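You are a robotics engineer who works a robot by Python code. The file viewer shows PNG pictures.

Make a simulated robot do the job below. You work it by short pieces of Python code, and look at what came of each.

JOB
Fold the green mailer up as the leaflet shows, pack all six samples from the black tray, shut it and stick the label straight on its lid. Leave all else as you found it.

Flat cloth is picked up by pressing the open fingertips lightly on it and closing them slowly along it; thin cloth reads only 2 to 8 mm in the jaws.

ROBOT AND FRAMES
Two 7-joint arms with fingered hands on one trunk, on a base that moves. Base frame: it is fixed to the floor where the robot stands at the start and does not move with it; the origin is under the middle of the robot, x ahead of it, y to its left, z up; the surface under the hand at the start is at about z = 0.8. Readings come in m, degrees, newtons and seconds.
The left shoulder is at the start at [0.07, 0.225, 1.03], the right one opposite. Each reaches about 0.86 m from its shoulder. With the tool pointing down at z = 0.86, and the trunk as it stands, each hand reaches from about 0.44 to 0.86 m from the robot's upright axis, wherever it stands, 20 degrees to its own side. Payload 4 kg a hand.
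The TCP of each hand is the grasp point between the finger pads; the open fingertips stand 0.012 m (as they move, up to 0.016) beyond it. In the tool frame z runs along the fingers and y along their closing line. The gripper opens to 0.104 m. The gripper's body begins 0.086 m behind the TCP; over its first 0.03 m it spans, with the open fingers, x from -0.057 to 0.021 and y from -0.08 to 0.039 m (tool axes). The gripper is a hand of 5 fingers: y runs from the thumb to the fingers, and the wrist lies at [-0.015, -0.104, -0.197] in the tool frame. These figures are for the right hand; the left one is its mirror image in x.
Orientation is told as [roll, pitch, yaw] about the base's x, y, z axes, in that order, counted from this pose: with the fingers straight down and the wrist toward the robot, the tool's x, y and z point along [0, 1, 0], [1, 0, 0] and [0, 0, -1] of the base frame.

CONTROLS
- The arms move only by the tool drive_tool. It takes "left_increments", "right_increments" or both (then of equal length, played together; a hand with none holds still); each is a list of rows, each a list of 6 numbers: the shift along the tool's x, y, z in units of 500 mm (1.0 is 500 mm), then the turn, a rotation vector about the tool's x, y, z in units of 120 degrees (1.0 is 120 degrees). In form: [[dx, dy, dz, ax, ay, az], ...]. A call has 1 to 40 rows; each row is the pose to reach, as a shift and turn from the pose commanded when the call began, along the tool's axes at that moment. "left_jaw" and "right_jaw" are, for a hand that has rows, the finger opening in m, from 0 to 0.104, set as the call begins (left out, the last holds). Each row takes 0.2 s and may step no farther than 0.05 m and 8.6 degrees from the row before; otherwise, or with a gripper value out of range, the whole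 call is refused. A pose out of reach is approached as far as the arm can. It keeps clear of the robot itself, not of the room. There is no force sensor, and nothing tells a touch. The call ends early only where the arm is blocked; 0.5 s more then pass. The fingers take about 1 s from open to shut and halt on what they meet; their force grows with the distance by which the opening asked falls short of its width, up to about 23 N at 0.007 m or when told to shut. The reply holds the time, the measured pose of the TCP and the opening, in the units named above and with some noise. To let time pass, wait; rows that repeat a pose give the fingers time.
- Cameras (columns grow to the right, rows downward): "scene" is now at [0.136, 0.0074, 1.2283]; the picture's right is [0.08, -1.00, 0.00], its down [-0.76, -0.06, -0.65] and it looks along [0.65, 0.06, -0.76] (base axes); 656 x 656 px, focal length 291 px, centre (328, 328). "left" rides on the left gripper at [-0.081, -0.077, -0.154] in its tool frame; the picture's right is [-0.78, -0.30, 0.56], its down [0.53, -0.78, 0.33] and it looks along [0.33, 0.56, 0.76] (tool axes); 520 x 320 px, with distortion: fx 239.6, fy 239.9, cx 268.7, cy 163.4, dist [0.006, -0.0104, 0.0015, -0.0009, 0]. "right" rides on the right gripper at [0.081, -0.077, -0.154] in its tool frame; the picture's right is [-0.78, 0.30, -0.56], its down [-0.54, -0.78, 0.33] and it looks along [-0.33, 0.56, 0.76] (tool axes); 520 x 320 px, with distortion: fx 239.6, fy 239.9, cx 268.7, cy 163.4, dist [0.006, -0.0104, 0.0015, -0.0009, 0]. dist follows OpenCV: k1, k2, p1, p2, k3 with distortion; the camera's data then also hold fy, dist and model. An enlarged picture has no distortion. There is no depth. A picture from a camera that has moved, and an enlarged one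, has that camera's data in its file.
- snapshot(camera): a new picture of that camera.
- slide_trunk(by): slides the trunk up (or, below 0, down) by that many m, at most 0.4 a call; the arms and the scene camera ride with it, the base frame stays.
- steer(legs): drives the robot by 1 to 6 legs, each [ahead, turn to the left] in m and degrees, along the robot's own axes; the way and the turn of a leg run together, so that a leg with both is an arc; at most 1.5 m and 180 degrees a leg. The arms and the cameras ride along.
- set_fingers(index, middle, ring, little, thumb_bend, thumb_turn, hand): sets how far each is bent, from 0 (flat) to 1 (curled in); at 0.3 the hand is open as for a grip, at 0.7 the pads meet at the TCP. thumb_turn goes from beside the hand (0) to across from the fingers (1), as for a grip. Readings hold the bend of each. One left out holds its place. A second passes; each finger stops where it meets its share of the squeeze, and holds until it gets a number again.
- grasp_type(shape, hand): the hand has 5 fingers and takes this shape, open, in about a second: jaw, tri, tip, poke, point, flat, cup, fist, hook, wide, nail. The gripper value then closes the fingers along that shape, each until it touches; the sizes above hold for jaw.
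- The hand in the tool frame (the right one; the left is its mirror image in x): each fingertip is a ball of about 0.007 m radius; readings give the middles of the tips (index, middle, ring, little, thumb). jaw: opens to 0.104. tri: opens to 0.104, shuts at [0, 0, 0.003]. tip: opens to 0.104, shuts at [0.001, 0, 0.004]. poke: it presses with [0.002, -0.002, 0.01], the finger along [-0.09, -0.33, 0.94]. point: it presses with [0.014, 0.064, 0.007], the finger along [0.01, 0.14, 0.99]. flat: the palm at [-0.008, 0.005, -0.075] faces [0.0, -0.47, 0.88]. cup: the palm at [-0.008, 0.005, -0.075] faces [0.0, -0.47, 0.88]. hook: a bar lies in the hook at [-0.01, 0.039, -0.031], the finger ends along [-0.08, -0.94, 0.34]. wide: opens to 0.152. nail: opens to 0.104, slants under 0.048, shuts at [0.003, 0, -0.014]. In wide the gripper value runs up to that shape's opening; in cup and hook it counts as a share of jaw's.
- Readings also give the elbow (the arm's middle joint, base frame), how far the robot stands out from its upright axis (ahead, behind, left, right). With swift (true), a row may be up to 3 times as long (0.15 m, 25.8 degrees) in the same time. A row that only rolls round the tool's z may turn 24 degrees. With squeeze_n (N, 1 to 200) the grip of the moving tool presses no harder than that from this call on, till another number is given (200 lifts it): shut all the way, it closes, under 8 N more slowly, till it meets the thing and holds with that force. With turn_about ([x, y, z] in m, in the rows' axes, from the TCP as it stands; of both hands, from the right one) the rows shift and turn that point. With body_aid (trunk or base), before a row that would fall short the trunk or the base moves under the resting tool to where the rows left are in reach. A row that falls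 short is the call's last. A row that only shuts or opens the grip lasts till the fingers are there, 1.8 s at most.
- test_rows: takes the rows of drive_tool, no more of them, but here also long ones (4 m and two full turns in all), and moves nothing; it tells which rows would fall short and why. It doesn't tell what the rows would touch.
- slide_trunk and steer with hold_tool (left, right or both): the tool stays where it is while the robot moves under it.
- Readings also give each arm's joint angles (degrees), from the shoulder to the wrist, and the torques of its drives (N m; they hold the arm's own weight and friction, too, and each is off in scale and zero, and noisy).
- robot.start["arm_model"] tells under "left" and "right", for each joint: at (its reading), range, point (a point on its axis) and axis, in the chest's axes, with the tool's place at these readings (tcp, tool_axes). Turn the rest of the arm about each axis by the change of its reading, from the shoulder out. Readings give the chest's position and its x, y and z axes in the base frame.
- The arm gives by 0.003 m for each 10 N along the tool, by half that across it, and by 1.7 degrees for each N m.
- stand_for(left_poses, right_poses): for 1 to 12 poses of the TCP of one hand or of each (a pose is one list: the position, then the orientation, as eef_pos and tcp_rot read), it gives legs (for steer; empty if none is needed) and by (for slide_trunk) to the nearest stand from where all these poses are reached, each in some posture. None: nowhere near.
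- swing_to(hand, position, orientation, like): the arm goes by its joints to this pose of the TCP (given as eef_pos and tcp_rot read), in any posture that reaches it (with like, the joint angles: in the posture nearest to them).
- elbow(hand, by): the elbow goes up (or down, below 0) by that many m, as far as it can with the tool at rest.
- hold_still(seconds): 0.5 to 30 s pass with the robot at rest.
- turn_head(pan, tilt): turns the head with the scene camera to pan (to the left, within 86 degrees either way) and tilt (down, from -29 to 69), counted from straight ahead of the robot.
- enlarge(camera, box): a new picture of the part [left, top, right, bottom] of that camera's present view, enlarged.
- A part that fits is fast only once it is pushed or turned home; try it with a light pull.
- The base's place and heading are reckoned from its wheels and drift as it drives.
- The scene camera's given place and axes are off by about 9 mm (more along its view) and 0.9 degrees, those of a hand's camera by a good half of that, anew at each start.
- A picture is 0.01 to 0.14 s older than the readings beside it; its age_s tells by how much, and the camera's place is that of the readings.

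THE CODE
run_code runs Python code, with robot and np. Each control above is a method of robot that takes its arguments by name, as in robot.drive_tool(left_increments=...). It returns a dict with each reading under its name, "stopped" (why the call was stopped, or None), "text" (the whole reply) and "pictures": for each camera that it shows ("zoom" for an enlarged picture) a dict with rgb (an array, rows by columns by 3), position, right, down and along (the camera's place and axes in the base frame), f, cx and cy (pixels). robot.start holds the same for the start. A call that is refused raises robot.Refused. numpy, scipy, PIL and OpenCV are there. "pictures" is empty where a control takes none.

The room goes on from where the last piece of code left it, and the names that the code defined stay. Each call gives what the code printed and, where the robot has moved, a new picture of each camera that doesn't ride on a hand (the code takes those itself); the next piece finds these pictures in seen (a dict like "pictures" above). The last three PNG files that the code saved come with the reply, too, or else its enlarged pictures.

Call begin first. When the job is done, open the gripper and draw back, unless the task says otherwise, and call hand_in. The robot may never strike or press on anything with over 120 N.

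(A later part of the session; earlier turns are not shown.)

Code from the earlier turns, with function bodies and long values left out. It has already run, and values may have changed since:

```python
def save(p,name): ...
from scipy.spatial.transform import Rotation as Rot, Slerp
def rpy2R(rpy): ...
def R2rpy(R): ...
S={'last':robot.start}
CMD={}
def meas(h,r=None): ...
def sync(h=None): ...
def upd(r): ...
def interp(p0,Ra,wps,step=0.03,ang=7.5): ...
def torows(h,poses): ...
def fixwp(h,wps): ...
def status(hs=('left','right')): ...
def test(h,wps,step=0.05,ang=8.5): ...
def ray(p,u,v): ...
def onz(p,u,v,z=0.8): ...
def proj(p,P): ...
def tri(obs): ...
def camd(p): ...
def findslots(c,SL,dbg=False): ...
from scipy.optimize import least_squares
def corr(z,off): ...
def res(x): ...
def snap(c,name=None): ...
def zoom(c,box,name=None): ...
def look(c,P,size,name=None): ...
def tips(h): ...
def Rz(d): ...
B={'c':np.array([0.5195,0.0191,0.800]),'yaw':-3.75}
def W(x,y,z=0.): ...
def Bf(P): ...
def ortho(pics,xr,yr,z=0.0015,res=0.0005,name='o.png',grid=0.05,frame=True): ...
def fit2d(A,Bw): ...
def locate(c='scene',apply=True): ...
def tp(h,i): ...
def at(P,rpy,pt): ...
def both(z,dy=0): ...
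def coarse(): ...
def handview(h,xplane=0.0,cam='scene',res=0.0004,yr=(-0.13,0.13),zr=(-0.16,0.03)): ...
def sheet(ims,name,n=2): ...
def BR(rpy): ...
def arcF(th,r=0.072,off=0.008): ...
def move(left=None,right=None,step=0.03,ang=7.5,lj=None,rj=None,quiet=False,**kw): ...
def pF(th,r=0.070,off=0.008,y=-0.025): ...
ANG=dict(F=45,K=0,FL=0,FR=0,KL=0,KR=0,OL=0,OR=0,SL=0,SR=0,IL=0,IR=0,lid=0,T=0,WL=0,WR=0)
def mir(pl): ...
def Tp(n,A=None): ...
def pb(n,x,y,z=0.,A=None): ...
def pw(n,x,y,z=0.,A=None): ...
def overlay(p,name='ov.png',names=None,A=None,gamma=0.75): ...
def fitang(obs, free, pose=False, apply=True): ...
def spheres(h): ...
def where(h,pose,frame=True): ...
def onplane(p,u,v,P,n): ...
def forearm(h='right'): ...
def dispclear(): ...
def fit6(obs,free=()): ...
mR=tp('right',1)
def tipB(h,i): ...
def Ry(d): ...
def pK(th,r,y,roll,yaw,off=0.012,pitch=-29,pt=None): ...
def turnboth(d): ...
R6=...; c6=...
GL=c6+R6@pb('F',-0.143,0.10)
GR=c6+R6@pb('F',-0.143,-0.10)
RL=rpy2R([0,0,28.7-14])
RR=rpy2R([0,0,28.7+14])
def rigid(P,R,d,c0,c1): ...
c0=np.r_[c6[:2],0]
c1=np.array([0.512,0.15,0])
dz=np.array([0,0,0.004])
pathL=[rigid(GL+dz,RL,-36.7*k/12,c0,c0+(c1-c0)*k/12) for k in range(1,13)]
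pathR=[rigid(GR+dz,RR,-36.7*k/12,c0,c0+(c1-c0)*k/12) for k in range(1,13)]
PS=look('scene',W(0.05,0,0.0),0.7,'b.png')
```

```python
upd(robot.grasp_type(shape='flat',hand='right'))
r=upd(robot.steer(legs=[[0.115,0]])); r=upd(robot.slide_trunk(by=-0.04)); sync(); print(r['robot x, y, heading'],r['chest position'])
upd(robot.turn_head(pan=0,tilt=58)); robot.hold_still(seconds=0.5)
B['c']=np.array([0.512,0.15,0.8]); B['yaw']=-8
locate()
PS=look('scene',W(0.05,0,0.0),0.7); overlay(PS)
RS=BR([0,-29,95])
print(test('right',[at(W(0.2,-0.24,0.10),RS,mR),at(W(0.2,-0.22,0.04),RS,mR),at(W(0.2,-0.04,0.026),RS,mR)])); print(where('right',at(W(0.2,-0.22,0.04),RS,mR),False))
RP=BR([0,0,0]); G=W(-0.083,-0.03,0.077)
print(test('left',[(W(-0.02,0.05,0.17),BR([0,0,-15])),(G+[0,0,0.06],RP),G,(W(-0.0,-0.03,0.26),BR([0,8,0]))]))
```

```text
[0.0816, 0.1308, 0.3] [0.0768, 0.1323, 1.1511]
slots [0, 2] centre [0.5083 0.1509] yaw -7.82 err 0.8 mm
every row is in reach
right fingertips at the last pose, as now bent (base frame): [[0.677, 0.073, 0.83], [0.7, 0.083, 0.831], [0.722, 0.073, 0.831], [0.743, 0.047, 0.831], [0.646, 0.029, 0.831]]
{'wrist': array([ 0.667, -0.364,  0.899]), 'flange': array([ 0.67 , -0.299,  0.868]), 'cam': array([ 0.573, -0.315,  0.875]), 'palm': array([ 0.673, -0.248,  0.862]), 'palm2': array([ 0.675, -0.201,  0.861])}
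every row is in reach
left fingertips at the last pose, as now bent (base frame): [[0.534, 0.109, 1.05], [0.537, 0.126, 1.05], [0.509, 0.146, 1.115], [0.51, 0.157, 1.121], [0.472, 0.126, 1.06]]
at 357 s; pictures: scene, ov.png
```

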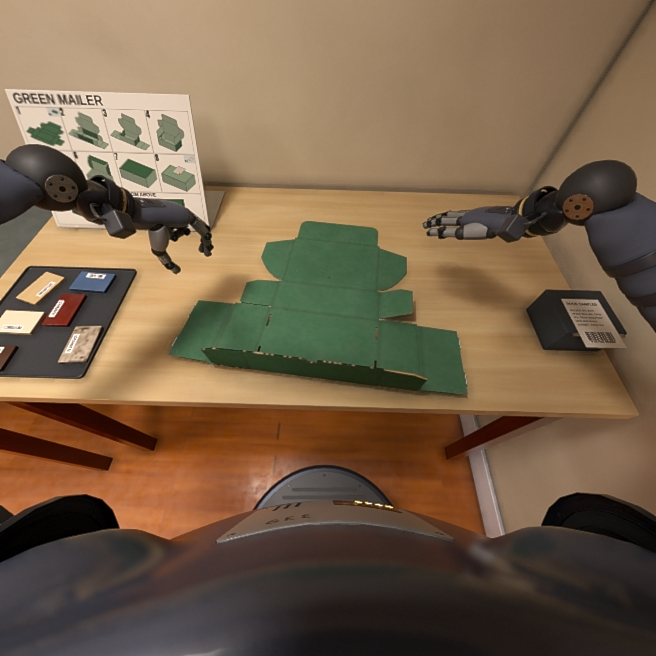

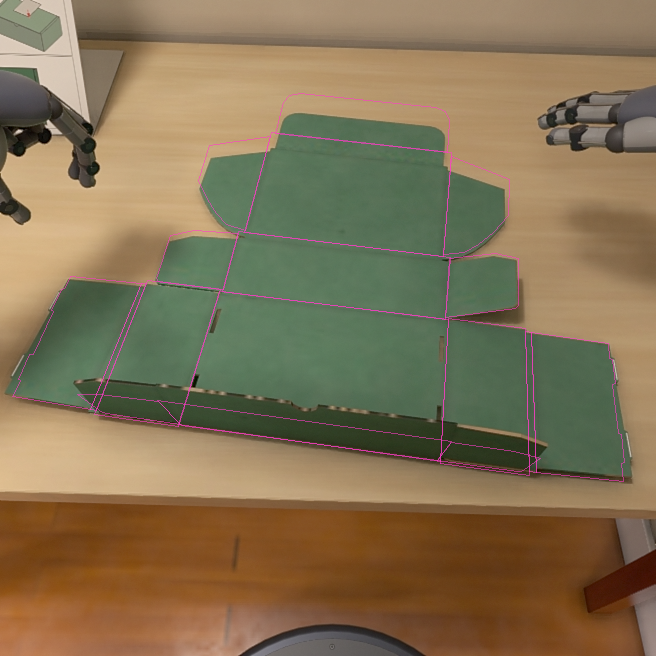

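```python
G=W(-0.085,-0.03,0.079)
move(right=[at(W(0.21,-0.26,0.12),RS,mR)],quiet=True); dispclear()
move(left=[(W(-0.02,0.05,0.17),BR([0,0,-15])),(G+[0,0,0.06],RP)],lj=0.05,quiet=True)
move(left=[G],step=0.015)
move(left=[CMD['left']]*3,lj=0,squeeze_n=15,quiet=True)
LP=[(W(-0.082,-0.025,0.11),BR([0,2,0])),(W(-0.066,-0.018,0.16),BR([0,5,0])),(W(-0.04,-0.012,0.21),BR([0,9,0])),(W(0.0,-0.01,0.255),BR([0,13,0]))]
move(left=LP,step=0.01)
Pr=snap('right','r.png');Pl=snap('left','l.png'); PS=look('scene',W(0.1,0,0.1),0.55,'a.png')
```

```text
forearm clear 0.07049908551012225 cam clear 0.054090298424641886 wrist [ 0.6704 -0.4058  0.9782] elbow [ 0.3926 -0.2823  1.0263]
left pos [0.4196 0.1312 0.8782] rpy [ 0.2  0.2 -8. ] err mm [-0.4 -1.5 -0.8] deg 0.3 w 0.05 q [101.7, 9.3, -116.8, 136.9, 47.8, -85.3, 127.3]
left pos [0.5074 0.1413 1.0538] rpy [ 0.1 13.2 -7.9] err mm [ 0.4  0.3 -1.2] deg 0.2 w 0.0002 q [117.9, 23.1, -97.0, 114.0, 91.5, -80.2, 82.9]
at 371 s; pictures: scene, r.png, l.png, a.png
```

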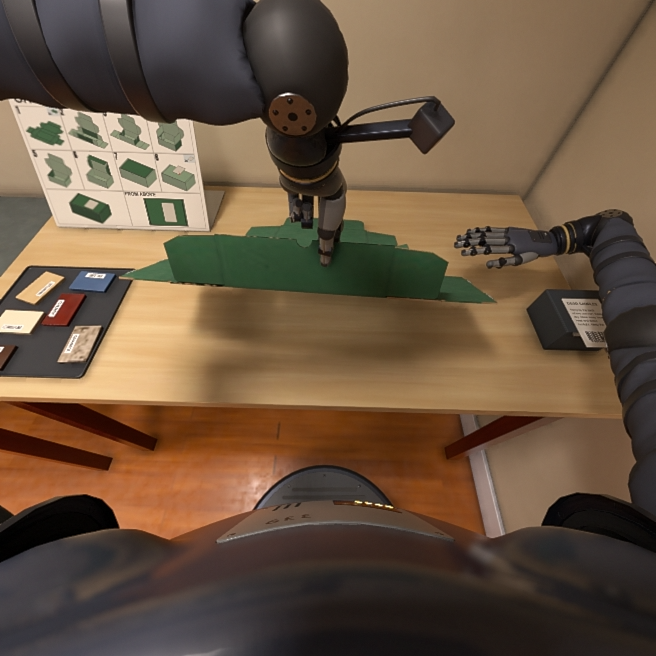

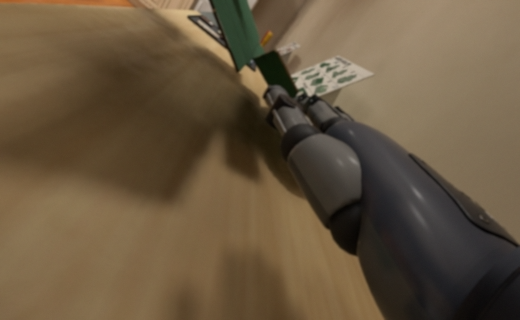

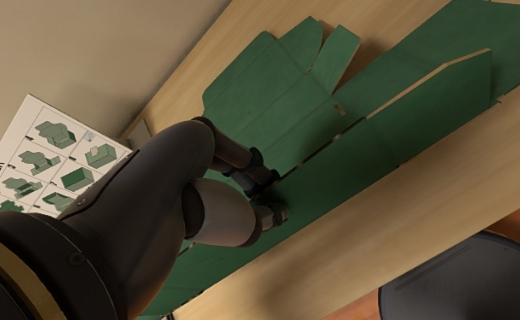

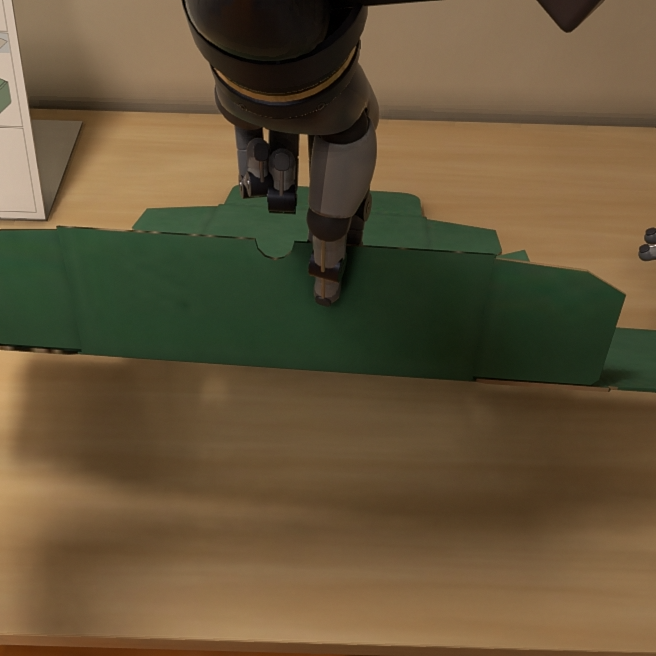

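```python
B0=dict(B)
def fit6(obs,free=(),x0=None):
    def f(x):
        A=dict(ANG); A.update(zip(free,x[6:])); R=Rot.from_euler('xyz',x[3:6],degrees=True).as_matrix(); out=[]
        for p,n,xy,uv in obs:
            P=x[:3]/1000+R@pb(n,*xy,0,A); out+=list((proj(p,P)[0]-uv)/p['f']*np.dot(P-p['position'],p['along'])*1000)
        return np.array(out)
    s=least_squares(f,np.r_[x0 if x0 is not None else np.r_[B['c']*1000,0,0,B['yaw']],[ANG[k] for k in free]]); print(np.round(s.x,1),'res',np.round(f(s.x),1))
    A=dict(ANG); A.update(zip(free,s.x[6:]))
    return s.x[:3]/1000,Rot.from_euler('xyz',s.x[3:6],degrees=True).as_matrix(),A
c6,R6,A6=fit6([(PS,'F',(-0.146,-0.2),(625,295)),(PS,'F',(-0.1635,-0.123),(495,254)),(PS,'F',(-0.1635,0.123),(58,226)),(PS,'F',(-0.081,-0.123),(474,380)),(PS,'F',(-0.081,0.123),(81,353)),(PS,'WR',(0.289,-0.188),(496,230)),(PS,'WL',(0.289,0.188),(148,209)),(PS,'lid',(0.3225,-0.1155),(424,217)),
 (Pl,'WR',(0.289,-0.188),(310,15)),(Pl,'WR',(0.232,-0.188),(324,23)),(Pl,'K',(0.163,-0.1155),(310,72)),(Pl,'KR',(0.146,-0.2),(340,25)),(Pl,'floor',(0.081,-0.123),(331,94)),(Pl,'F',(-0.146,-0.2),(491,49)),(Pl,'lid',(0.3225,-0.1155),(277,39))],['F','K','KR','lid'],x0=[550,160,930,0,35,-8])
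for n,xy in [('floor',(0.081,-0.123)),('K',(0.163,-0.1155)),('K',(0.163,0)),('WR',(0.232,-0.188)),('WR',(0.205,-0.171)),('lid',(0.25,-0.11)),('lid',(0.3225,-0.11)),('T',(0.398,-0.09)),('IR',(0.076,-0.295)),('KR',(0.146,-0.2))]: print(n,xy,Bf(c6+R6@pb(n,*xy,0,A6)))
```

```text
[556.5 166.2 951.8  -0.1  31.2  -4.2  77.8   8.3  26.1   3.9] res [ 0.4 -1.  -0.   0.6 -0.2  0.6 -1.8  0.6  1.9  0.7  1.   1.6 -0.5  0.5  4.  -1.1  1.5  0.9 -0.2  4.4 -6.8  2.7  1.3 -2.5 -0.3  0.7  0.8 -2.5 -1.5 -2.3]
floor (0.081, -0.123) [ 0.1232 -0.0967  0.111 ]
K (0.163, -0.1155) [ 0.1981 -0.0844  0.0791]
K (0.163, 0) [0.1907 0.0309 0.0788]
WR (0.232, -0.188) [ 0.2679 -0.1526  0.0568]
WR (0.205, -0.171) [ 0.2414 -0.1372  0.0656]
lid (0.25, -0.11) [ 0.2799 -0.0737  0.0508]
lid (0.3225, -0.11) [ 0.3483 -0.0693  0.0273]
T (0.398, -0.09) [ 0.4183 -0.0448  0.0027]
IR (0.076, -0.295) [ 0.13   -0.2686  0.1139]
KR (0.146, -0.2) [ 0.2007 -0.1609  0.1173]
at 371 s; pictures: none, as the robot has not moved
```

```python
move(left=[(W(-0.025,-0.01,0.258),BR([0,13,0]))],step=0.006,quiet=True)
RS=BR([0,-29,96])
path=[at(W(0.185,-0.21,0.07),RS,mR),at(W(0.188,-0.175,0.04),RS,mR),at(W(0.19,-0.14,0.026),RS,mR)]
print(test('right',path+[at(W(0.195,-0.02,0.025),RS,mR)]))
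move(right=path[:2],step=0.012); dispclear()
move(right=path[2:],step=0.012); dispclear()
zoom('right',[200,0,440,148],'a.png'); snap('left','l.png');
```

```text
every row is in reach
right fingertips at the last pose, as now bent (base frame): [[0.675, 0.093, 0.83], [0.698, 0.103, 0.83], [0.72, 0.093, 0.83], [0.74, 0.068, 0.83], [0.644, 0.048, 0.83]]
right pos [ 0.6557 -0.132   0.7759] rpy [  0.3 -29.   88.1] err mm [-1.2 -0.9 -1.5] deg 0.3 w 0.0962 q [45.7, 31.8, -27.0, 38.7, 106.5, -93.1, -101.7]
forearm clear -0.0010392579679759512 cam clear 0.030548693267834628 wrist [ 0.6655 -0.3189  0.8977] elbow [ 0.3699 -0.2584  0.9664]
right pos [ 0.6622 -0.0978  0.764 ] rpy [  0.3 -29.   88.1] err mm [-1.5 -1.1  0.6] deg 0.3 w 0.0962 q [45.7, 29.1, -30.0, 38.9, 107.4, -89.0, -101.4]
forearm clear 0.015880669733708434 cam clear 0.06472599404277177 wrist [ 0.672  -0.2847  0.8858] elbow [ 0.371  -0.2391  0.9596]
at 376 s; pictures: scene, a.png, l.png
```

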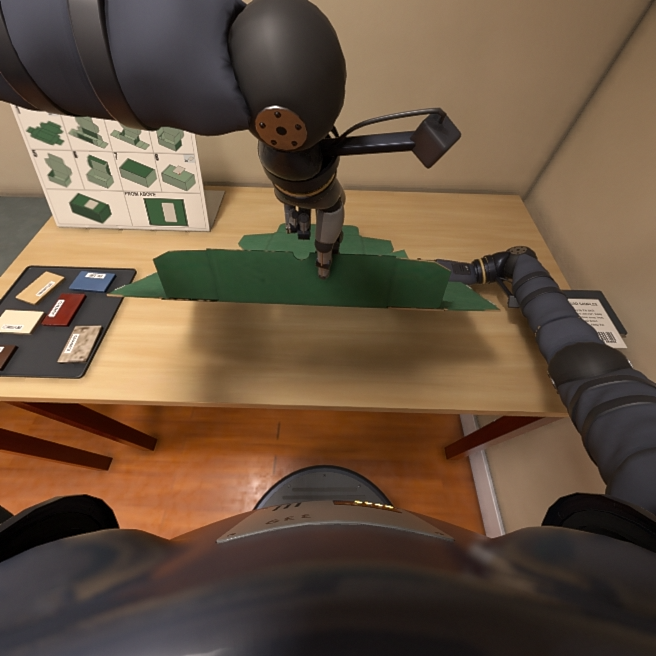

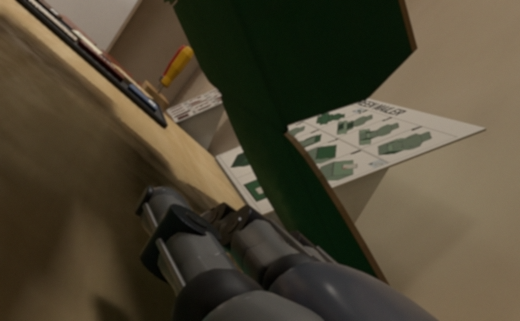

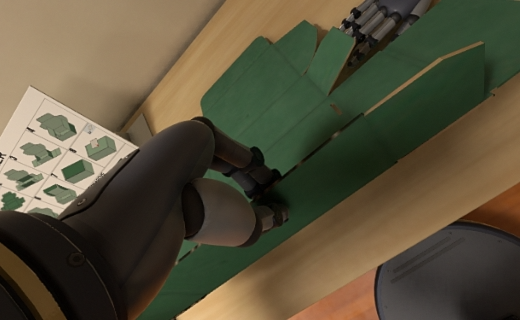

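```python
move(right=[at(W(0.195,-0.02,0.025),RS,mR)],step=0.012)
snap('left','l.png')
move(left=[(W(-0.058,-0.012,0.21),BR([0,9,0])),(W(-0.08,-0.014,0.16),BR([0,5,0])),(W(-0.091,-0.016,0.11),BR([0,2,0])),(W(-0.093,-0.016,0.068),BR([0,0,0]))],step=0.01)
snap('scene','b.png')
move(left=[CMD['left']]*4,lj=0.05,quiet=True)
move(left=[CMD['left'][0]+[0,0,0.07],([0.50,0.2,0.97],[0,0,-25]),([0.50,0.36,0.98],[0,0,-55])],quiet=True)
upd(robot.grasp_type(shape='jaw',hand='left')); move(left=[CMD['left']]*4,lj=0.095,squeeze_n=200,quiet=True)
Pl=snap('left'); PS=look('scene',W(0.08,0,0.0),0.7,'a.png')
```

```text
right pos [0.6831 0.0198 0.7611] rpy [  0.3 -29.   88.1] err mm [-1.9 -1.7 -1.3] deg 0.3 w 0.0962 q [46.1, 19.0, -31.6, 42.8, 102.2, -79.5, -94.3]
left pos [0.4139 0.1477 0.867 ] rpy [ 0.3  0.2 -7.7] err mm [-0.1  0.  -1. ] deg 0.4 w 0.0002 q [98.9, 12.0, -117.4, 139.0, 44.8, -87.6, 126.7]
at 392 s; pictures: scene, l.png, b.png, a.png
```

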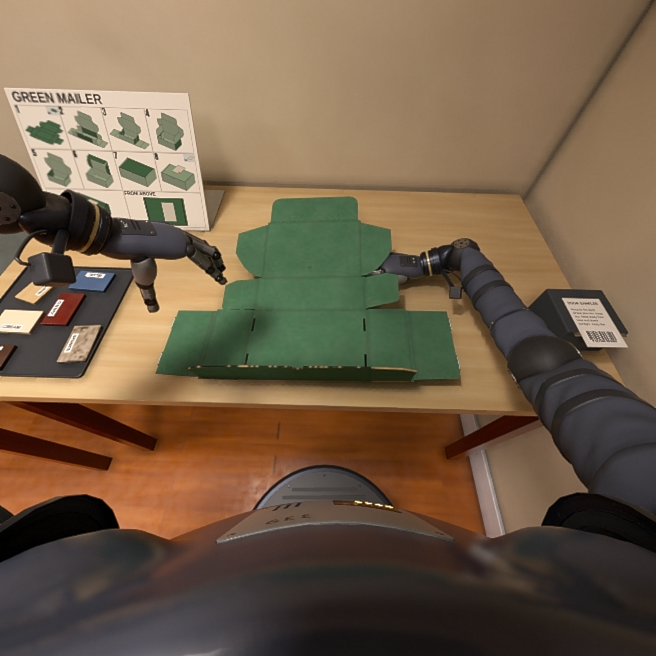

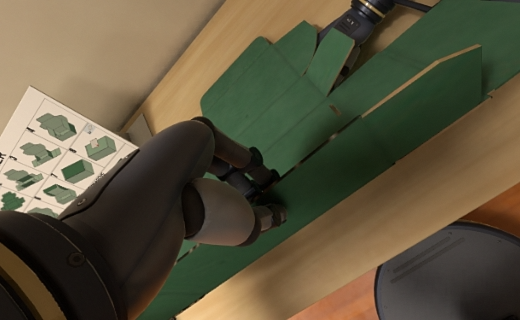

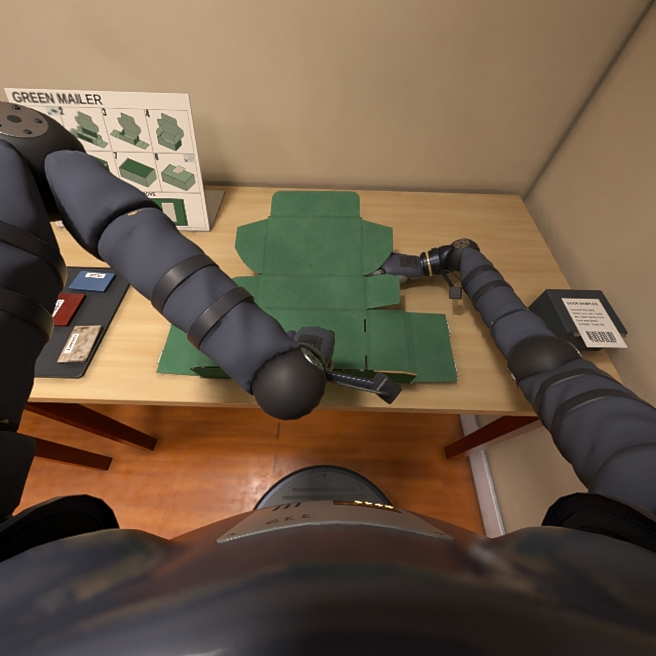

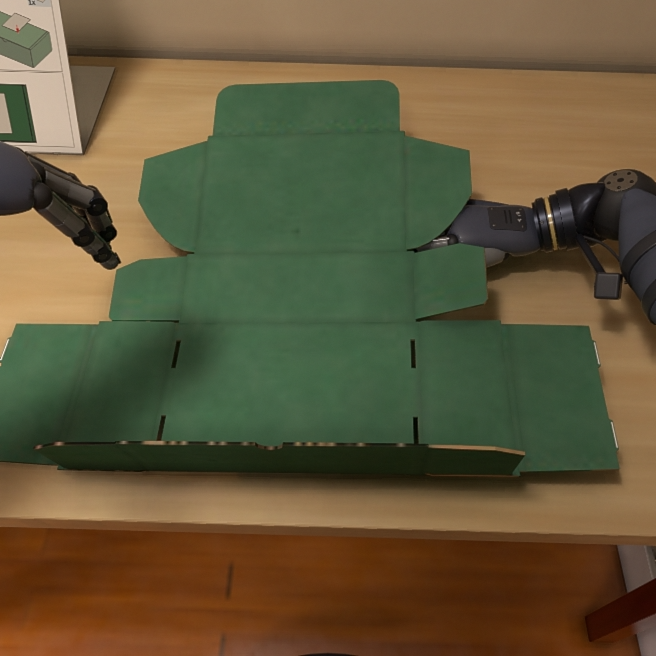

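```python
c6,R6,A6=fit6([(PS,'IR',(0.076,-0.295),(590,326)),(PS,'IR',(-0.076,-0.295),(618,468)),(PS,'IL',(0.076,0.295),(15,324)),(PS,'floor',(0.0432,0.12),(176,354)),(PS,'floor',(0.0432,-0.12),(413,354)),(PS,'F',(-0.146,0.2),(35,448)),(PS,'F',(-0.146,-0.2),(525,453)),(PS,'K',(0.146,0.2),(117,268)),(PS,'K',(0.163,0.1155),(194,251)),(PS,'K',(0.163,-0.1155),(406,250)),(PS,'lid',(0.3225,-0.1155),(405,131)),(PS,'lid',(0.3225,0.1155),(209,136))],['F','K','lid'])
B['c']=np.r_[c6[:2],0.8]; B['yaw']=np.degrees(np.arctan2(R6[1,0],R6[0,0]))
print([np.round(Bf(t),3) for t in tips('right')])
move(left=[(W(-0.012,-0.015,0.13),BR([0,0,-68])),W(-0.012,-0.015,0.04)],step=0.02,quiet=True)
move(left=[W(-0.012,-0.015,0.004)],step=0.005); print(tips('left')[:,2])
locate()
Pr=snap('right','r.png'); PS=look('scene',W(0.08,0,0.0),0.7); ANG.update(K=22,lid=0); overlay(PS);
```

```text
[500.  176.  816.6  -3.7  -3.3  -1.5  85.8   8.3  -0.4] res [-0.9 -1.3  0.2  2.2  2.4  1.2 -0.5 -1.7  0.9 -1.2 -0.3 -0.3  0.6  0.1 -1.6 -1.5 -0.3  1.5  1.   0.8 -0.6  0.9 -0.9 -0.6]
[array([ 0.175, -0.08 ,  0.026]), array([ 0.199, -0.069,  0.024]), array([ 0.221, -0.079,  0.029]), array([ 0.241, -0.103,  0.03 ]), array([ 0.147, -0.126,  0.029])]
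left pos [0.488  0.1598 0.8138] rpy [  0.3  -1.3 -69.3] err mm [ 0.4 -1.5  9.8] deg 1.3 w 0.0932 q [90.3, 36.5, -118.6, 118.9, 55.1, -29.6, 30.2]
[0.8103 0.8111 0.8146 0.8319 0.8103]
slots seen 1
at 397 s; pictures: scene, r.png, ov.png
```

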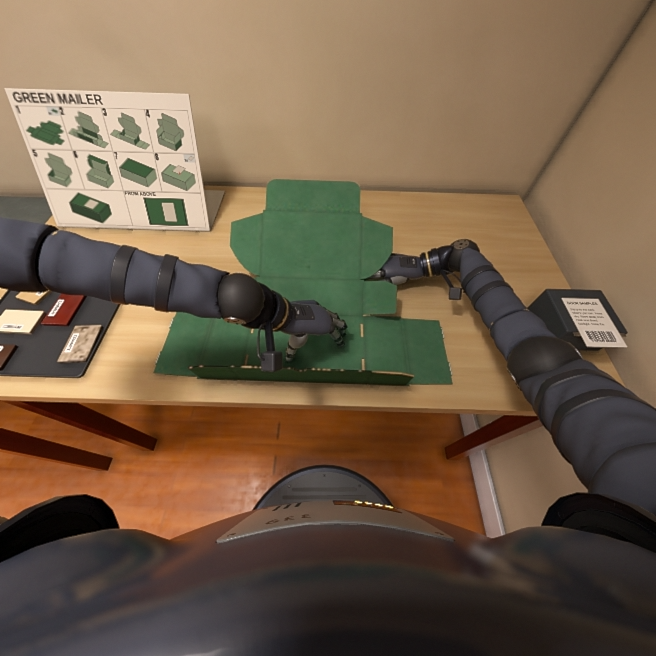

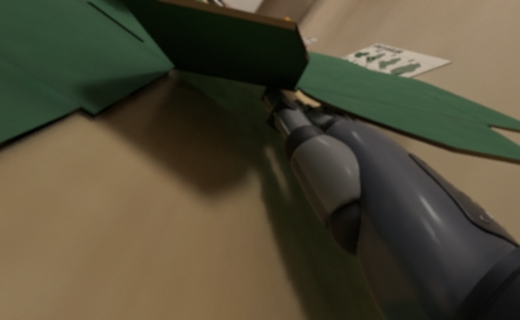

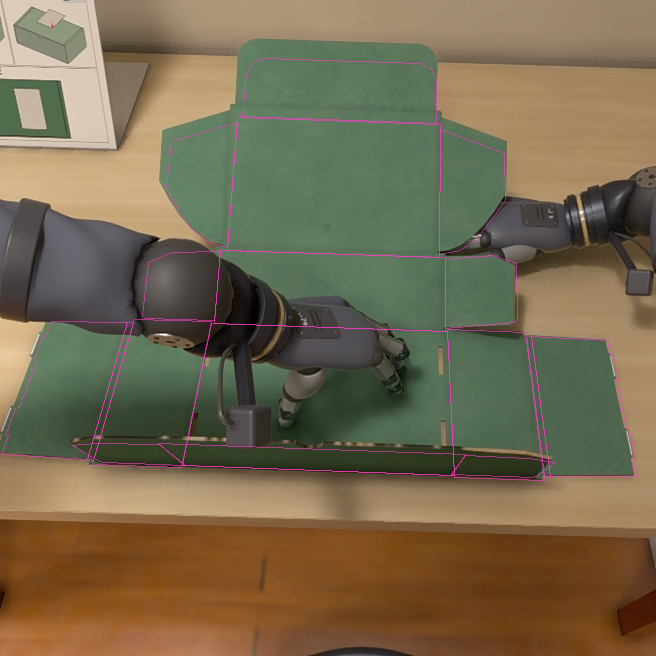

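```python
B['c']=np.array([0.5,0.177,0.8]); B['yaw']=-1.3
def about(pose,hp,ax,deg):
    # rotate pose about box-frame axis
    c=W(*hp); a=Rz(B['yaw'])@np.array(ax,float); R=Rot.from_rotvec(np.radians(deg)*a).as_matrix()
    return (c+R@(pose[0]-c),R@pose[1])
P0=(CMD['right'][0].copy(),CMD['right'][1].copy())
def kpose(d):
    p,R=about(P0,(0.081,0,0),(0,-1,0),d)
    t=np.radians(20+d); return (p+Rz(B['yaw'])@np.array([np.cos(t),0,np.sin(t)])*0.015*min(1,d/40),R)
for d in [0,20,40,60,70]:
    p,R=kpose(d); print(d,where('right',(p,R)),np.round(Bf(p+R@mR),3),np.round(Bf(p+R@tp('right',4)),3))
print(test('right',[kpose(d) for d in range(5,71,5)]))
```

```text
0 {'wrist': array([ 0.202, -0.338,  0.084]), 'flange': array([ 0.202, -0.273,  0.053]), 'cam': array([ 0.106, -0.293,  0.06 ]), 'palm': array([ 0.203, -0.221,  0.047]), 'palm2': array([ 0.203, -0.175,  0.046])} [ 0.2   -0.068  0.025] [ 0.147 -0.124  0.03 ]
20 {'wrist': array([ 0.171, -0.338,  0.125]), 'flange': array([ 0.183, -0.273,  0.096]), 'cam': array([ 0.09 , -0.293,  0.07 ]), 'palm': array([ 0.185, -0.221,  0.091]), 'palm2': array([ 0.186, -0.175,  0.09 ])} [ 0.19  -0.068  0.069] [ 0.139 -0.124  0.055]
40 {'wrist': array([ 0.127, -0.338,  0.155]), 'flange': array([ 0.147, -0.273,  0.132]), 'cam': array([ 0.069, -0.293,  0.075]), 'palm': array([ 0.151, -0.221,  0.127]), 'palm2': array([ 0.152, -0.175,  0.127])} [ 0.164 -0.068  0.109] [ 0.12  -0.124  0.078]
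60 {'wrist': array([ 0.071, -0.338,  0.161]), 'flange': array([ 0.098, -0.273,  0.146]), 'cam': array([ 0.044, -0.293,  0.066]), 'palm': array([ 0.104, -0.221,  0.144]), 'palm2': array([ 0.104, -0.175,  0.144])} [ 0.122 -0.068  0.131] [ 0.091 -0.124  0.087]
70 {'wrist': array([ 0.043, -0.338,  0.157]), 'flange': array([ 0.073, -0.273,  0.147]), 'cam': array([ 0.033, -0.293,  0.059]), 'palm': array([ 0.078, -0.221,  0.146]), 'palm2': array([ 0.079, -0.175,  0.146])} [ 0.098 -0.068  0.136] [ 0.076 -0.124  0.087]
every row is in reach
right fingertips at the last pose, as now bent (base frame): [[0.587, 0.095, 0.914], [0.59, 0.106, 0.937], [0.598, 0.095, 0.957], [0.605, 0.071, 0.977], [0.572, 0.05, 0.887]]
at 397 s; pictures: scene
```

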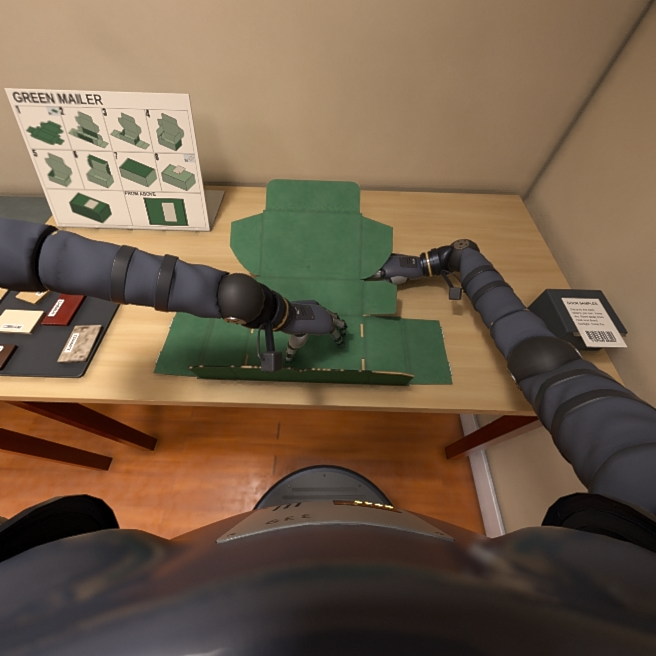

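```python
def kpose(d): return about(P0,(0.081,0,0),(0,-1,0),d)
move(right=[kpose(d) for d in range(3,34,3)])
look('scene',W(0.08,0,0.08),0.7,'a.png')
move(right=[kpose(d) for d in range(36,61,3)])
PS=look('scene',W(0.05,0,0.1),0.7,'b.png'); Pr=snap('right','r.png')
```

```text
right pos [0.6876 0.0204 0.8273] rpy [-37.3 -23.9 105.4] err mm [-0.5 -1.   0.3] deg 0.7 w 0.0 q [33.1, 28.2, -26.1, 76.0, 100.6, -63.7, -106.8]
right pos [0.6641 0.0192 0.8764] rpy [-64.  -13.9 114.1] err mm [ 0.3 -2.8  2.1] deg 0.8 w 0.0 q [20.5, 31.1, -18.9, 94.7, 100.2, -53.3, -125.7]
at 402 s; pictures: scene, a.png, b.png, r.png
```

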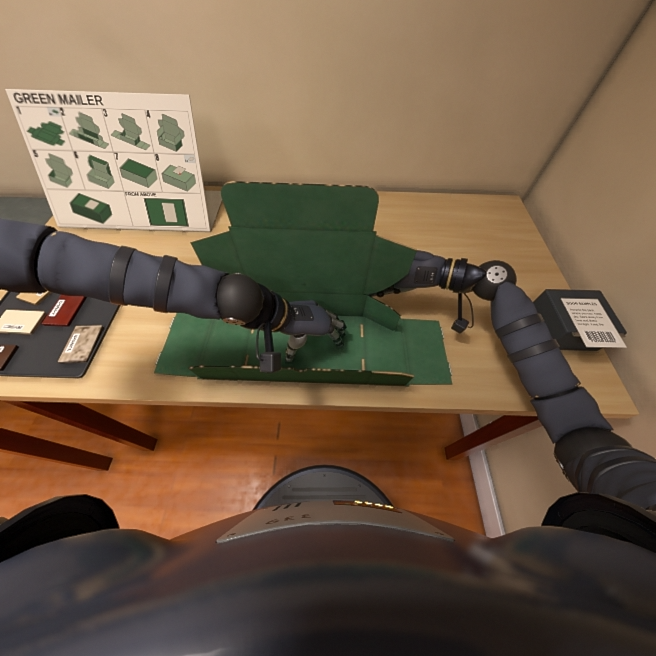

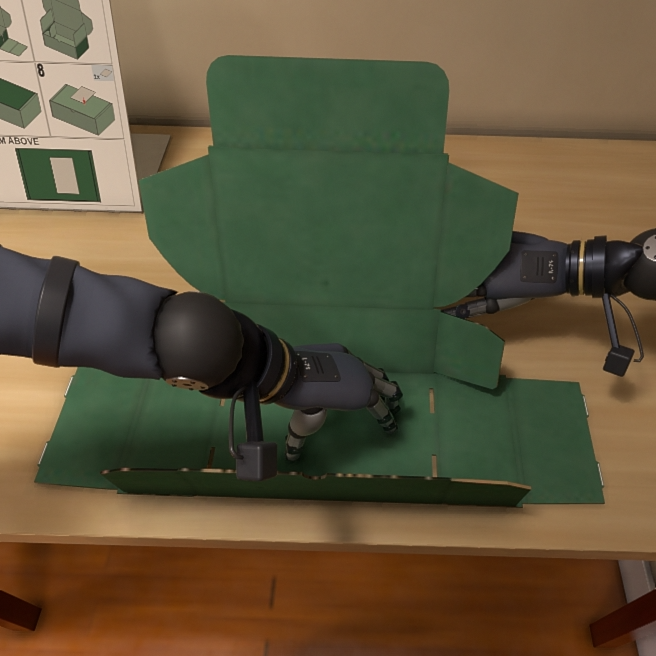

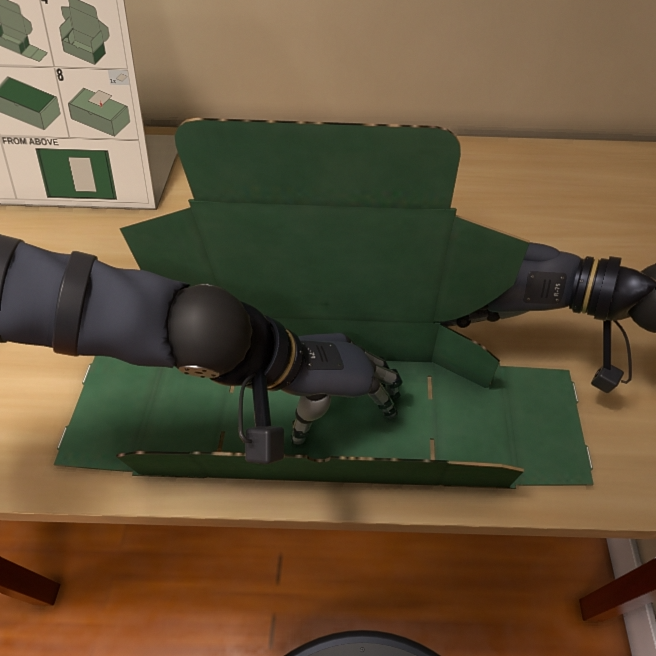

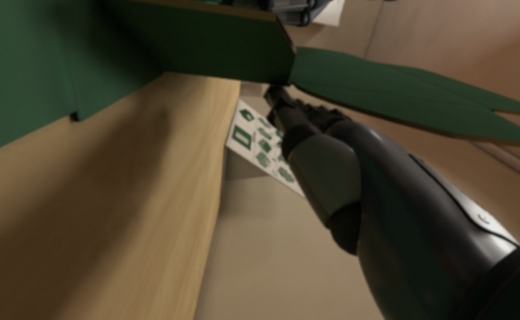

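```python
ANG.update(K=88,F=83)
fitang([(PS,'IR',(0.076,-0.295),(569,370)),(PS,'IR',(-0.076,-0.295),(593,485)),(PS,'IL',(-0.076,0.295),(54,464)),(PS,'floor',(0.0432,-0.12),(429,388)),(PS,'F',(-0.146,0.2),(118,455)),(PS,'F',(-0.146,-0.2),(523,471)),(PS,'K',(0.163,-0.1155),(441,322)),(PS,'lid',(0.3225,-0.1155),(456,209)),(PS,'lid',(0.3225,0.1155),(189,200)),(PS,'KR',(0.146,-0.2),(499,362)),(PS,'WR',(0.289,-0.188),(529,243)),(PS,'WL',(0.289,0.188),(121,229))],['F','K','lid','KR','WR'],pose=True)
move(right=[kpose(d) for d in range(57,8,-3)])
PS=look('scene',W(0.08,0,0.08),0.7,'b.png'); Pr=snap('right','r.png')
```

```text
{'F': np.float64(82.0), 'K': np.float64(92.2), 'lid': np.float64(0.0), 'KR': np.float64(30.4), 'WR': np.float64(0.8)} res mm [ 0.5  0.5  0.3  0.3  3.1  0.8  1.8 -0.8 -1.5 -0.   0.8 -0.4 -7.8  0.3  0.7  1.1  0.4  0.4  0.5  0.3  1.1 -0.2 -0.1 -1.8] (array([0.5016, 0.1782, 0.8   ]), np.float64(-1.68))
right pos [0.6886 0.0206 0.7783] rpy [-10.4 -28.7  93.3] err mm [-0.9 -0.8 -1.3] deg 0.2 w 0.0 q [42.8, 22.0, -30.8, 52.5, 102.3, -75.0, -97.2]
at 407 s; pictures: scene, b.png, r.png
```

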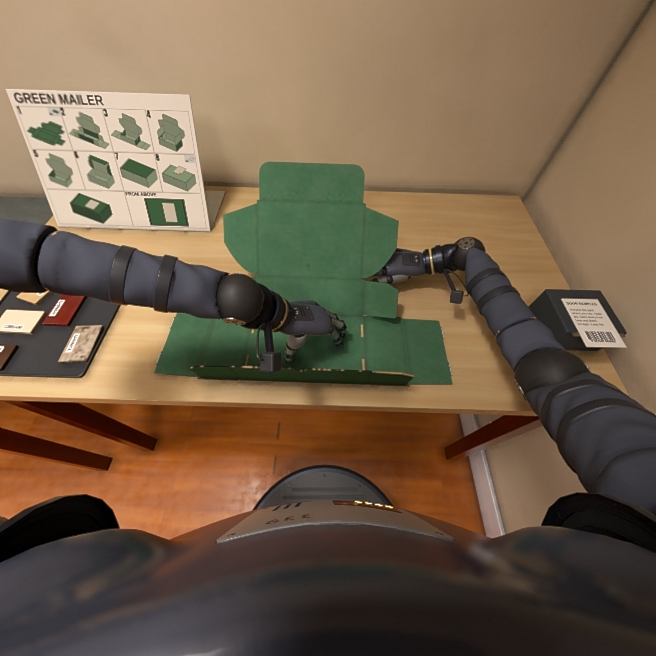

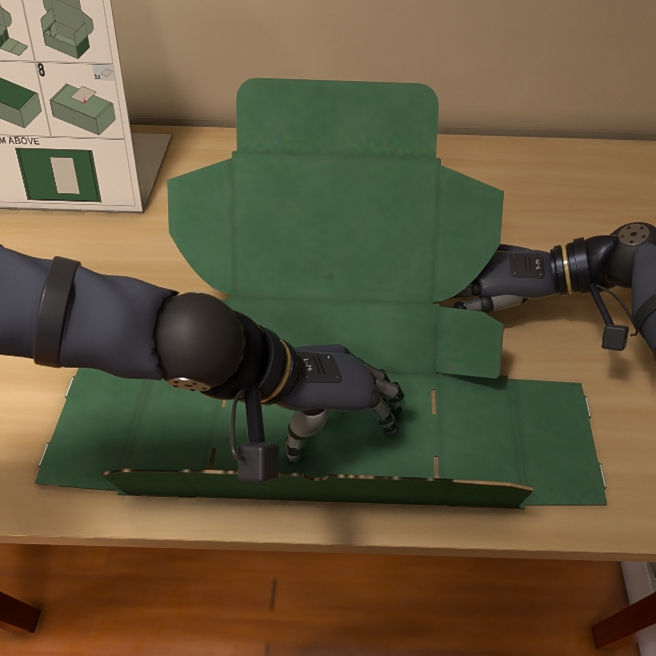

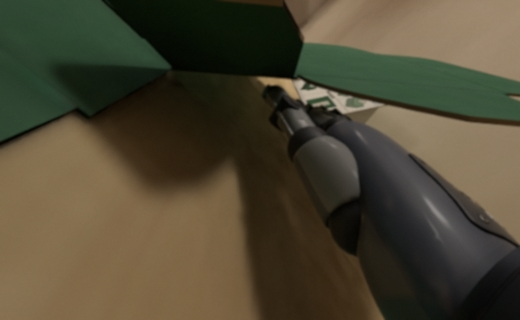

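```python
fitang([(PS,'K',(0.163,-0.1155),(438,302)),(PS,'lid',(0.3225,-0.1155),(441,159)),(PS,'lid',(0.3225,0.1155),(231,152)),(PS,'KR',(0.146,-0.2),(502,324))],['K','lid','KR'])
thR=tp('right',4); print(S['last']['right_fingertips'])
def pK(th,y=-0.088,r=0.066,off=0.008):
    t=np.radians(th); P=W(0.081+r*np.cos(t)+off*np.sin(t),y,0.001+r*np.sin(t)-off*np.cos(t))
    roll=np.interp(th,[40,90,130],[10,50,55]); pitch=np.interp(th,[40,85],[-30,-44]); yaw=np.interp(th,[40,90,130],[90,92,88])
    return at(P,Rz(B['yaw'])@Ry(-roll)@rpy2R([0,pitch,yaw]),thR)
keys={'IP':((0.040,0.033,-0.058),0.009),'MCP':((0.035,0.005,-0.072),0.011),'knuckle':((0.008,0.03,-0.08),0.011),'index':(tp('right',0),0.007),'thumb':(thR,0.007)}
for th in [40,60,90,110,129]:
    p,R=pK(th); t=np.radians(th); n=np.array([np.sin(t),0,-np.cos(t)])
    print(th,{k:(round(float((Bf(p+R@np.array(c))-[0.081,0,0])@n-r),3),round(float(Bf(p+R@np.array(c))[1]),3)) for k,(c,r) in keys.items()},{k:v for k,v in where('right',(p,R)).items() if k in('wrist','cam','flange')})
print(test('right',[pK(t) for t in range(40,131,5)]))
HL=W(-0.078,-0.08,0.012)
print(test('left',[CMD['left'][0]+[0,0,0.12],(HL+[0,0,0.11],BR([0,0,-5])),HL]))
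```

```text
{'K': np.float64(44.8), 'lid': np.float64(-2.3), 'KR': np.float64(34.9)} res mm [-4.9  2.8  1.1 -0.7  2.7 -1.4  0.1  0.8] 
[[0.0106, 0.0943, -0.021], [-0.0103, 0.1053, -0.0201], [-0.0331, 0.0972, -0.0243], [-0.0537, 0.0766, -0.0362], [0.0418, 0.0572, -0.0471]]
40 {'IP': (0.001, -0.114), 'MCP': (0.004, -0.146), 'knuckle': (0.0, -0.128), 'index': (0.019, -0.043), 'thumb': (0.0, -0.088)} {'wrist': array([ 0.184, -0.303,  0.096]), 'flange': array([ 0.189, -0.237,  0.066]), 'cam': array([ 0.094, -0.258,  0.056])}
60 {'IP': (0.004, -0.114), 'MCP': (0.01, -0.145), 'knuckle': (0.007, -0.129), 'index': (0.017, -0.042), 'thumb': (0.001, -0.088)} {'wrist': array([ 0.163, -0.306,  0.103]), 'flange': array([ 0.173, -0.237,  0.083]), 'cam': array([ 0.085, -0.26 ,  0.044])}
90 {'IP': (0.008, -0.113), 'MCP': (0.017, -0.143), 'knuckle': (0.016, -0.129), 'index': (0.015, -0.042), 'thumb': (0.001, -0.088)} {'wrist': array([ 0.134, -0.306,  0.114]), 'flange': array([ 0.142, -0.235,  0.103]), 'cam': array([ 0.08 , -0.26 ,  0.031])}
110 {'IP': (0.006, -0.113), 'MCP': (0.013, -0.143), 'knuckle': (0.023, -0.13), 'index': (0.024, -0.043), 'thumb': (0.001, -0.088)} {'wrist': array([ 0.104, -0.308,  0.108]), 'flange': array([ 0.114, -0.237,  0.1  ]), 'cam': array([ 0.055, -0.259,  0.025])}
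129 {'IP': (0.003, -0.113), 'MCP': (0.007, -0.143), 'knuckle': (0.027, -0.132), 'index': (0.031, -0.044), 'thumb': (0.002, -0.088)} {'wrist': array([ 0.078, -0.31 ,  0.095]), 'flange': array([ 0.09 , -0.239,  0.09 ]), 'cam': array([ 0.033, -0.257,  0.011])}
every row is in reach
right fingertips at the last pose, as now bent (base frame): [[0.557, 0.131, 0.886], [0.564, 0.139, 0.909], [0.579, 0.129, 0.925], [0.595, 0.104, 0.938], [0.543, 0.088, 0.856]]
every row is in reach
left fingertips at the last pose, as now bent (base frame): [[0.474, 0.089, 0.807], [0.477, 0.105, 0.807], [0.479, 0.121, 0.811], [0.479, 0.137, 0.828], [0.366, 0.107, 0.808]]
at 407 s; pictures: scene
```

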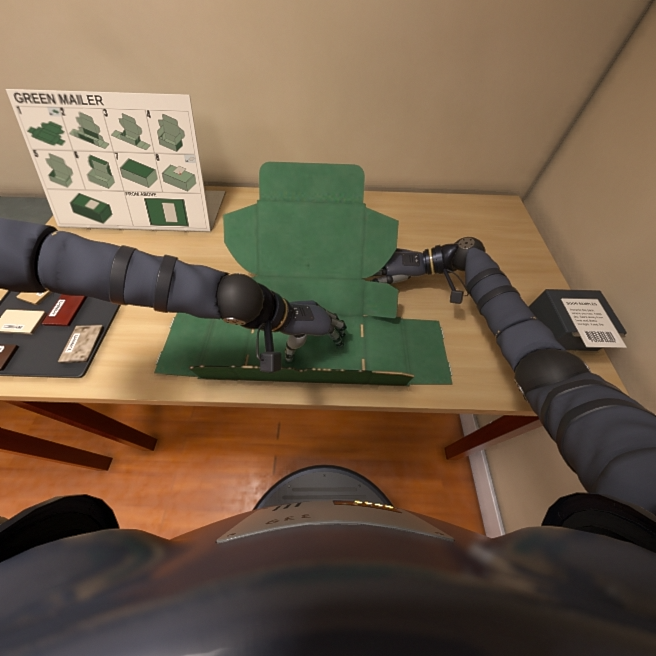

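```python
def pK(th,y=-0.088,r=0.066,off=0.008,dz=0):
    t=np.radians(th); P=W(0.081+r*np.cos(t)+off*np.sin(t),y,0.001+dz+r*np.sin(t)-off*np.cos(t))
    roll=np.interp(th,[40,90,130],[10,42,38]); pitch=np.interp(th,[40,85,130],[-30,-37,-22]); yaw=np.interp(th,[40,90,130],[90,95,95])
    return at(P,Rz(B['yaw'])@Ry(-roll)@rpy2R([0,pitch,yaw]),thR)
for th in [40,60,90,110,129]:
    p,R=pK(th); t=np.radians(th); n=np.array([np.sin(t),0,-np.cos(t)])
    print(th,{k:round(float((Bf(p+R@np.array(c))-[0.081,0,0])@n-r),3) for k,(c,r) in keys.items()},{k:v for k,v in where('right',(p,R)).items() if k in('wrist','cam')})
print(test('right',[pK(t) for t in range(40,131,5)]))
move(right=[pK(38,y=-0.12),pK(40)],step=0.01)
move(left=[CMD['left'][0]+[0,0,0.02],CMD['left'][0]+[-0.02,0,0.12],(HL+[0,0,0.11],BR([0,2,-5]))],lj=0.104,step=0.02)
locate()
HL=W(-0.078,-0.085,0.012)
move(left=[HL+[0,0,0.03]],step=0.015,quiet=True); move(left=[HL+[0,0,-0.005]],step=0.005); print([np.round(Bf(t),3) for t in tips('left')])
Pl=snap('left','l.png'); Pr=snap('right','r.png')
```

```text
40 {'IP': 0.001, 'MCP': 0.004, 'knuckle': 0.0, 'index': 0.019, 'thumb': 0.0} {'wrist': array([ 0.184, -0.303,  0.096]), 'cam': array([ 0.094, -0.258,  0.056])}
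60 {'IP': 0.003, 'MCP': 0.008, 'knuckle': 0.008, 'index': 0.02, 'thumb': 0.001} {'wrist': array([ 0.166, -0.303,  0.114]), 'cam': array([ 0.084, -0.26 ,  0.056])}
90 {'IP': 0.005, 'MCP': 0.012, 'knuckle': 0.017, 'index': 0.021, 'thumb': 0.001} {'wrist': array([ 0.126, -0.3  ,  0.139]), 'cam': array([ 0.065, -0.262,  0.058])}
110 {'IP': 0.004, 'MCP': 0.01, 'knuckle': 0.027, 'index': 0.029, 'thumb': 0.001} {'wrist': array([ 0.089, -0.296,  0.156]), 'cam': array([ 0.028, -0.26 ,  0.073])}
129 {'IP': 0.004, 'MCP': 0.009, 'knuckle': 0.035, 'index': 0.029, 'thumb': 0.002} {'wrist': array([ 0.057, -0.288,  0.164]), 'cam': array([-0.003, -0.256,  0.08 ])}
every row is in reach
right fingertips at the last pose, as now bent (base frame): [[0.572, 0.134, 0.864], [0.587, 0.147, 0.88], [0.604, 0.138, 0.894], [0.62, 0.116, 0.911], [0.543, 0.088, 0.856]]
right pos [0.6878 0.0568 0.7748] rpy [-11.8 -29.4  94. ] err mm [-0.3 -1.9 -1.4] deg 0.3 w 0.0 q [42.0, 19.7, -33.0, 54.2, 102.4, -70.8, -96.9]
left pos [0.42   0.1018 0.9218] rpy [ 0.3  2.1 -6.7] err mm [-1.3  1.2 -0.2] deg 0.3 w 0.0966 q [99.0, 8.6, -102.1, 132.7, 58.4, -92.9, 119.0]
slots seen 0
left pos [0.4227 0.095  0.8132] rpy [ 0.3  0.1 -6.5] err mm [ 1.6 -0.6  6.2] deg 1.9 w 0.0951 q [86.0, 4.4, -117.0, 125.9, 38.3, -90.8, 124.1]
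[array([-0.019, -0.097,  0.01 ]), array([-0.016, -0.078,  0.011]), array([-0.015, -0.063,  0.013]), array([-0.016, -0.047,  0.032]), array([-0.137, -0.081,  0.012])]
at 418 s; pictures: scene, l.png, r.png
```

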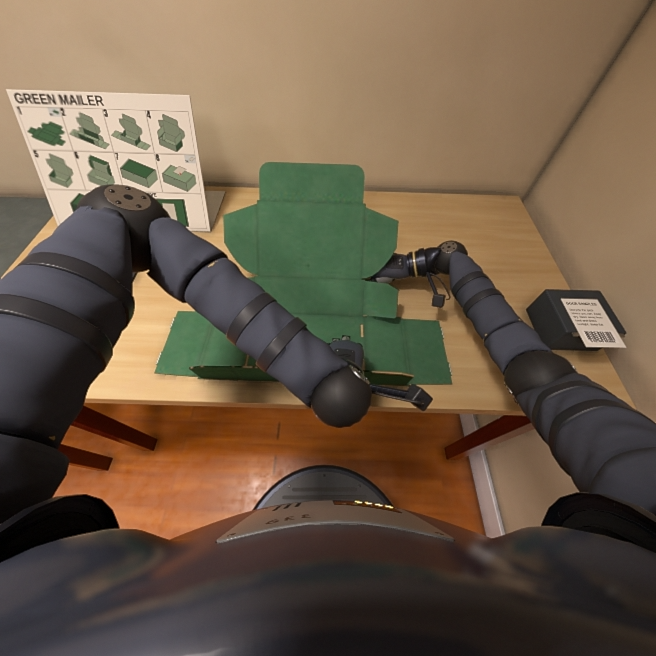

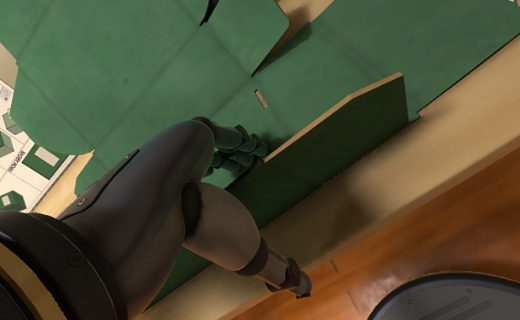

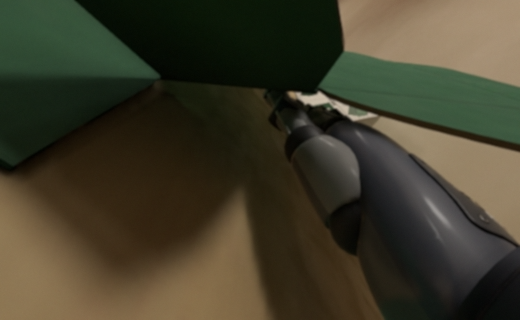

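```python
print(forearm('left'))
move(right=[pK(t) for t in range(43,95,3)])
snap('left','l0.png')
move(right=[pK(t) for t in range(97,107,3)],left=[CMD['left'][0]+[0,0,0.001*k] for k in range(1,5)])
print([np.round(Bf(t),3) for t in tips('left')],tipB('right',4))
Pl=snap('left','l.png'); Pr=snap('right','r.png')
```

```text
(array([0.3213, 0.1206, 1.0105]), array([0.4757, 0.3681, 1.1214]))
right pos [0.6632 0.0671 0.8407] rpy [-45.6 -21.7 115.7] err mm [ 0.7 -1.  -2.4] deg 0.2 w 0.0 q [30.8, 25.8, -26.9, 81.7, 100.0, -63.7, -113.1]
left pos [0.4222 0.0959 0.8167] rpy [ 0.2 -0.1 -6.3] err mm [1.1 0.3 5.7] deg 2.1 w 0.0959 q [86.2, 4.5, -116.6, 126.5, 38.6, -91.4, 124.4]
right pos [0.6536 0.0599 0.8401] rpy [-43.2 -19.2 111.4] err mm [ 6.4 -3.8 -2.2] deg 0.8 w 0.0 q [28.6, 28.7, -27.8, 88.4, 95.2, -60.0, -105.6]
[array([-0.019, -0.096,  0.013]), array([-0.019, -0.078,  0.012]), array([-0.015, -0.062,  0.017]), array([-0.017, -0.046,  0.036]), array([-0.137, -0.08 ,  0.015])] [ 0.0836 -0.0886  0.069 ]
at 426 s; pictures: scene, l0.png, l.png, r.png
```

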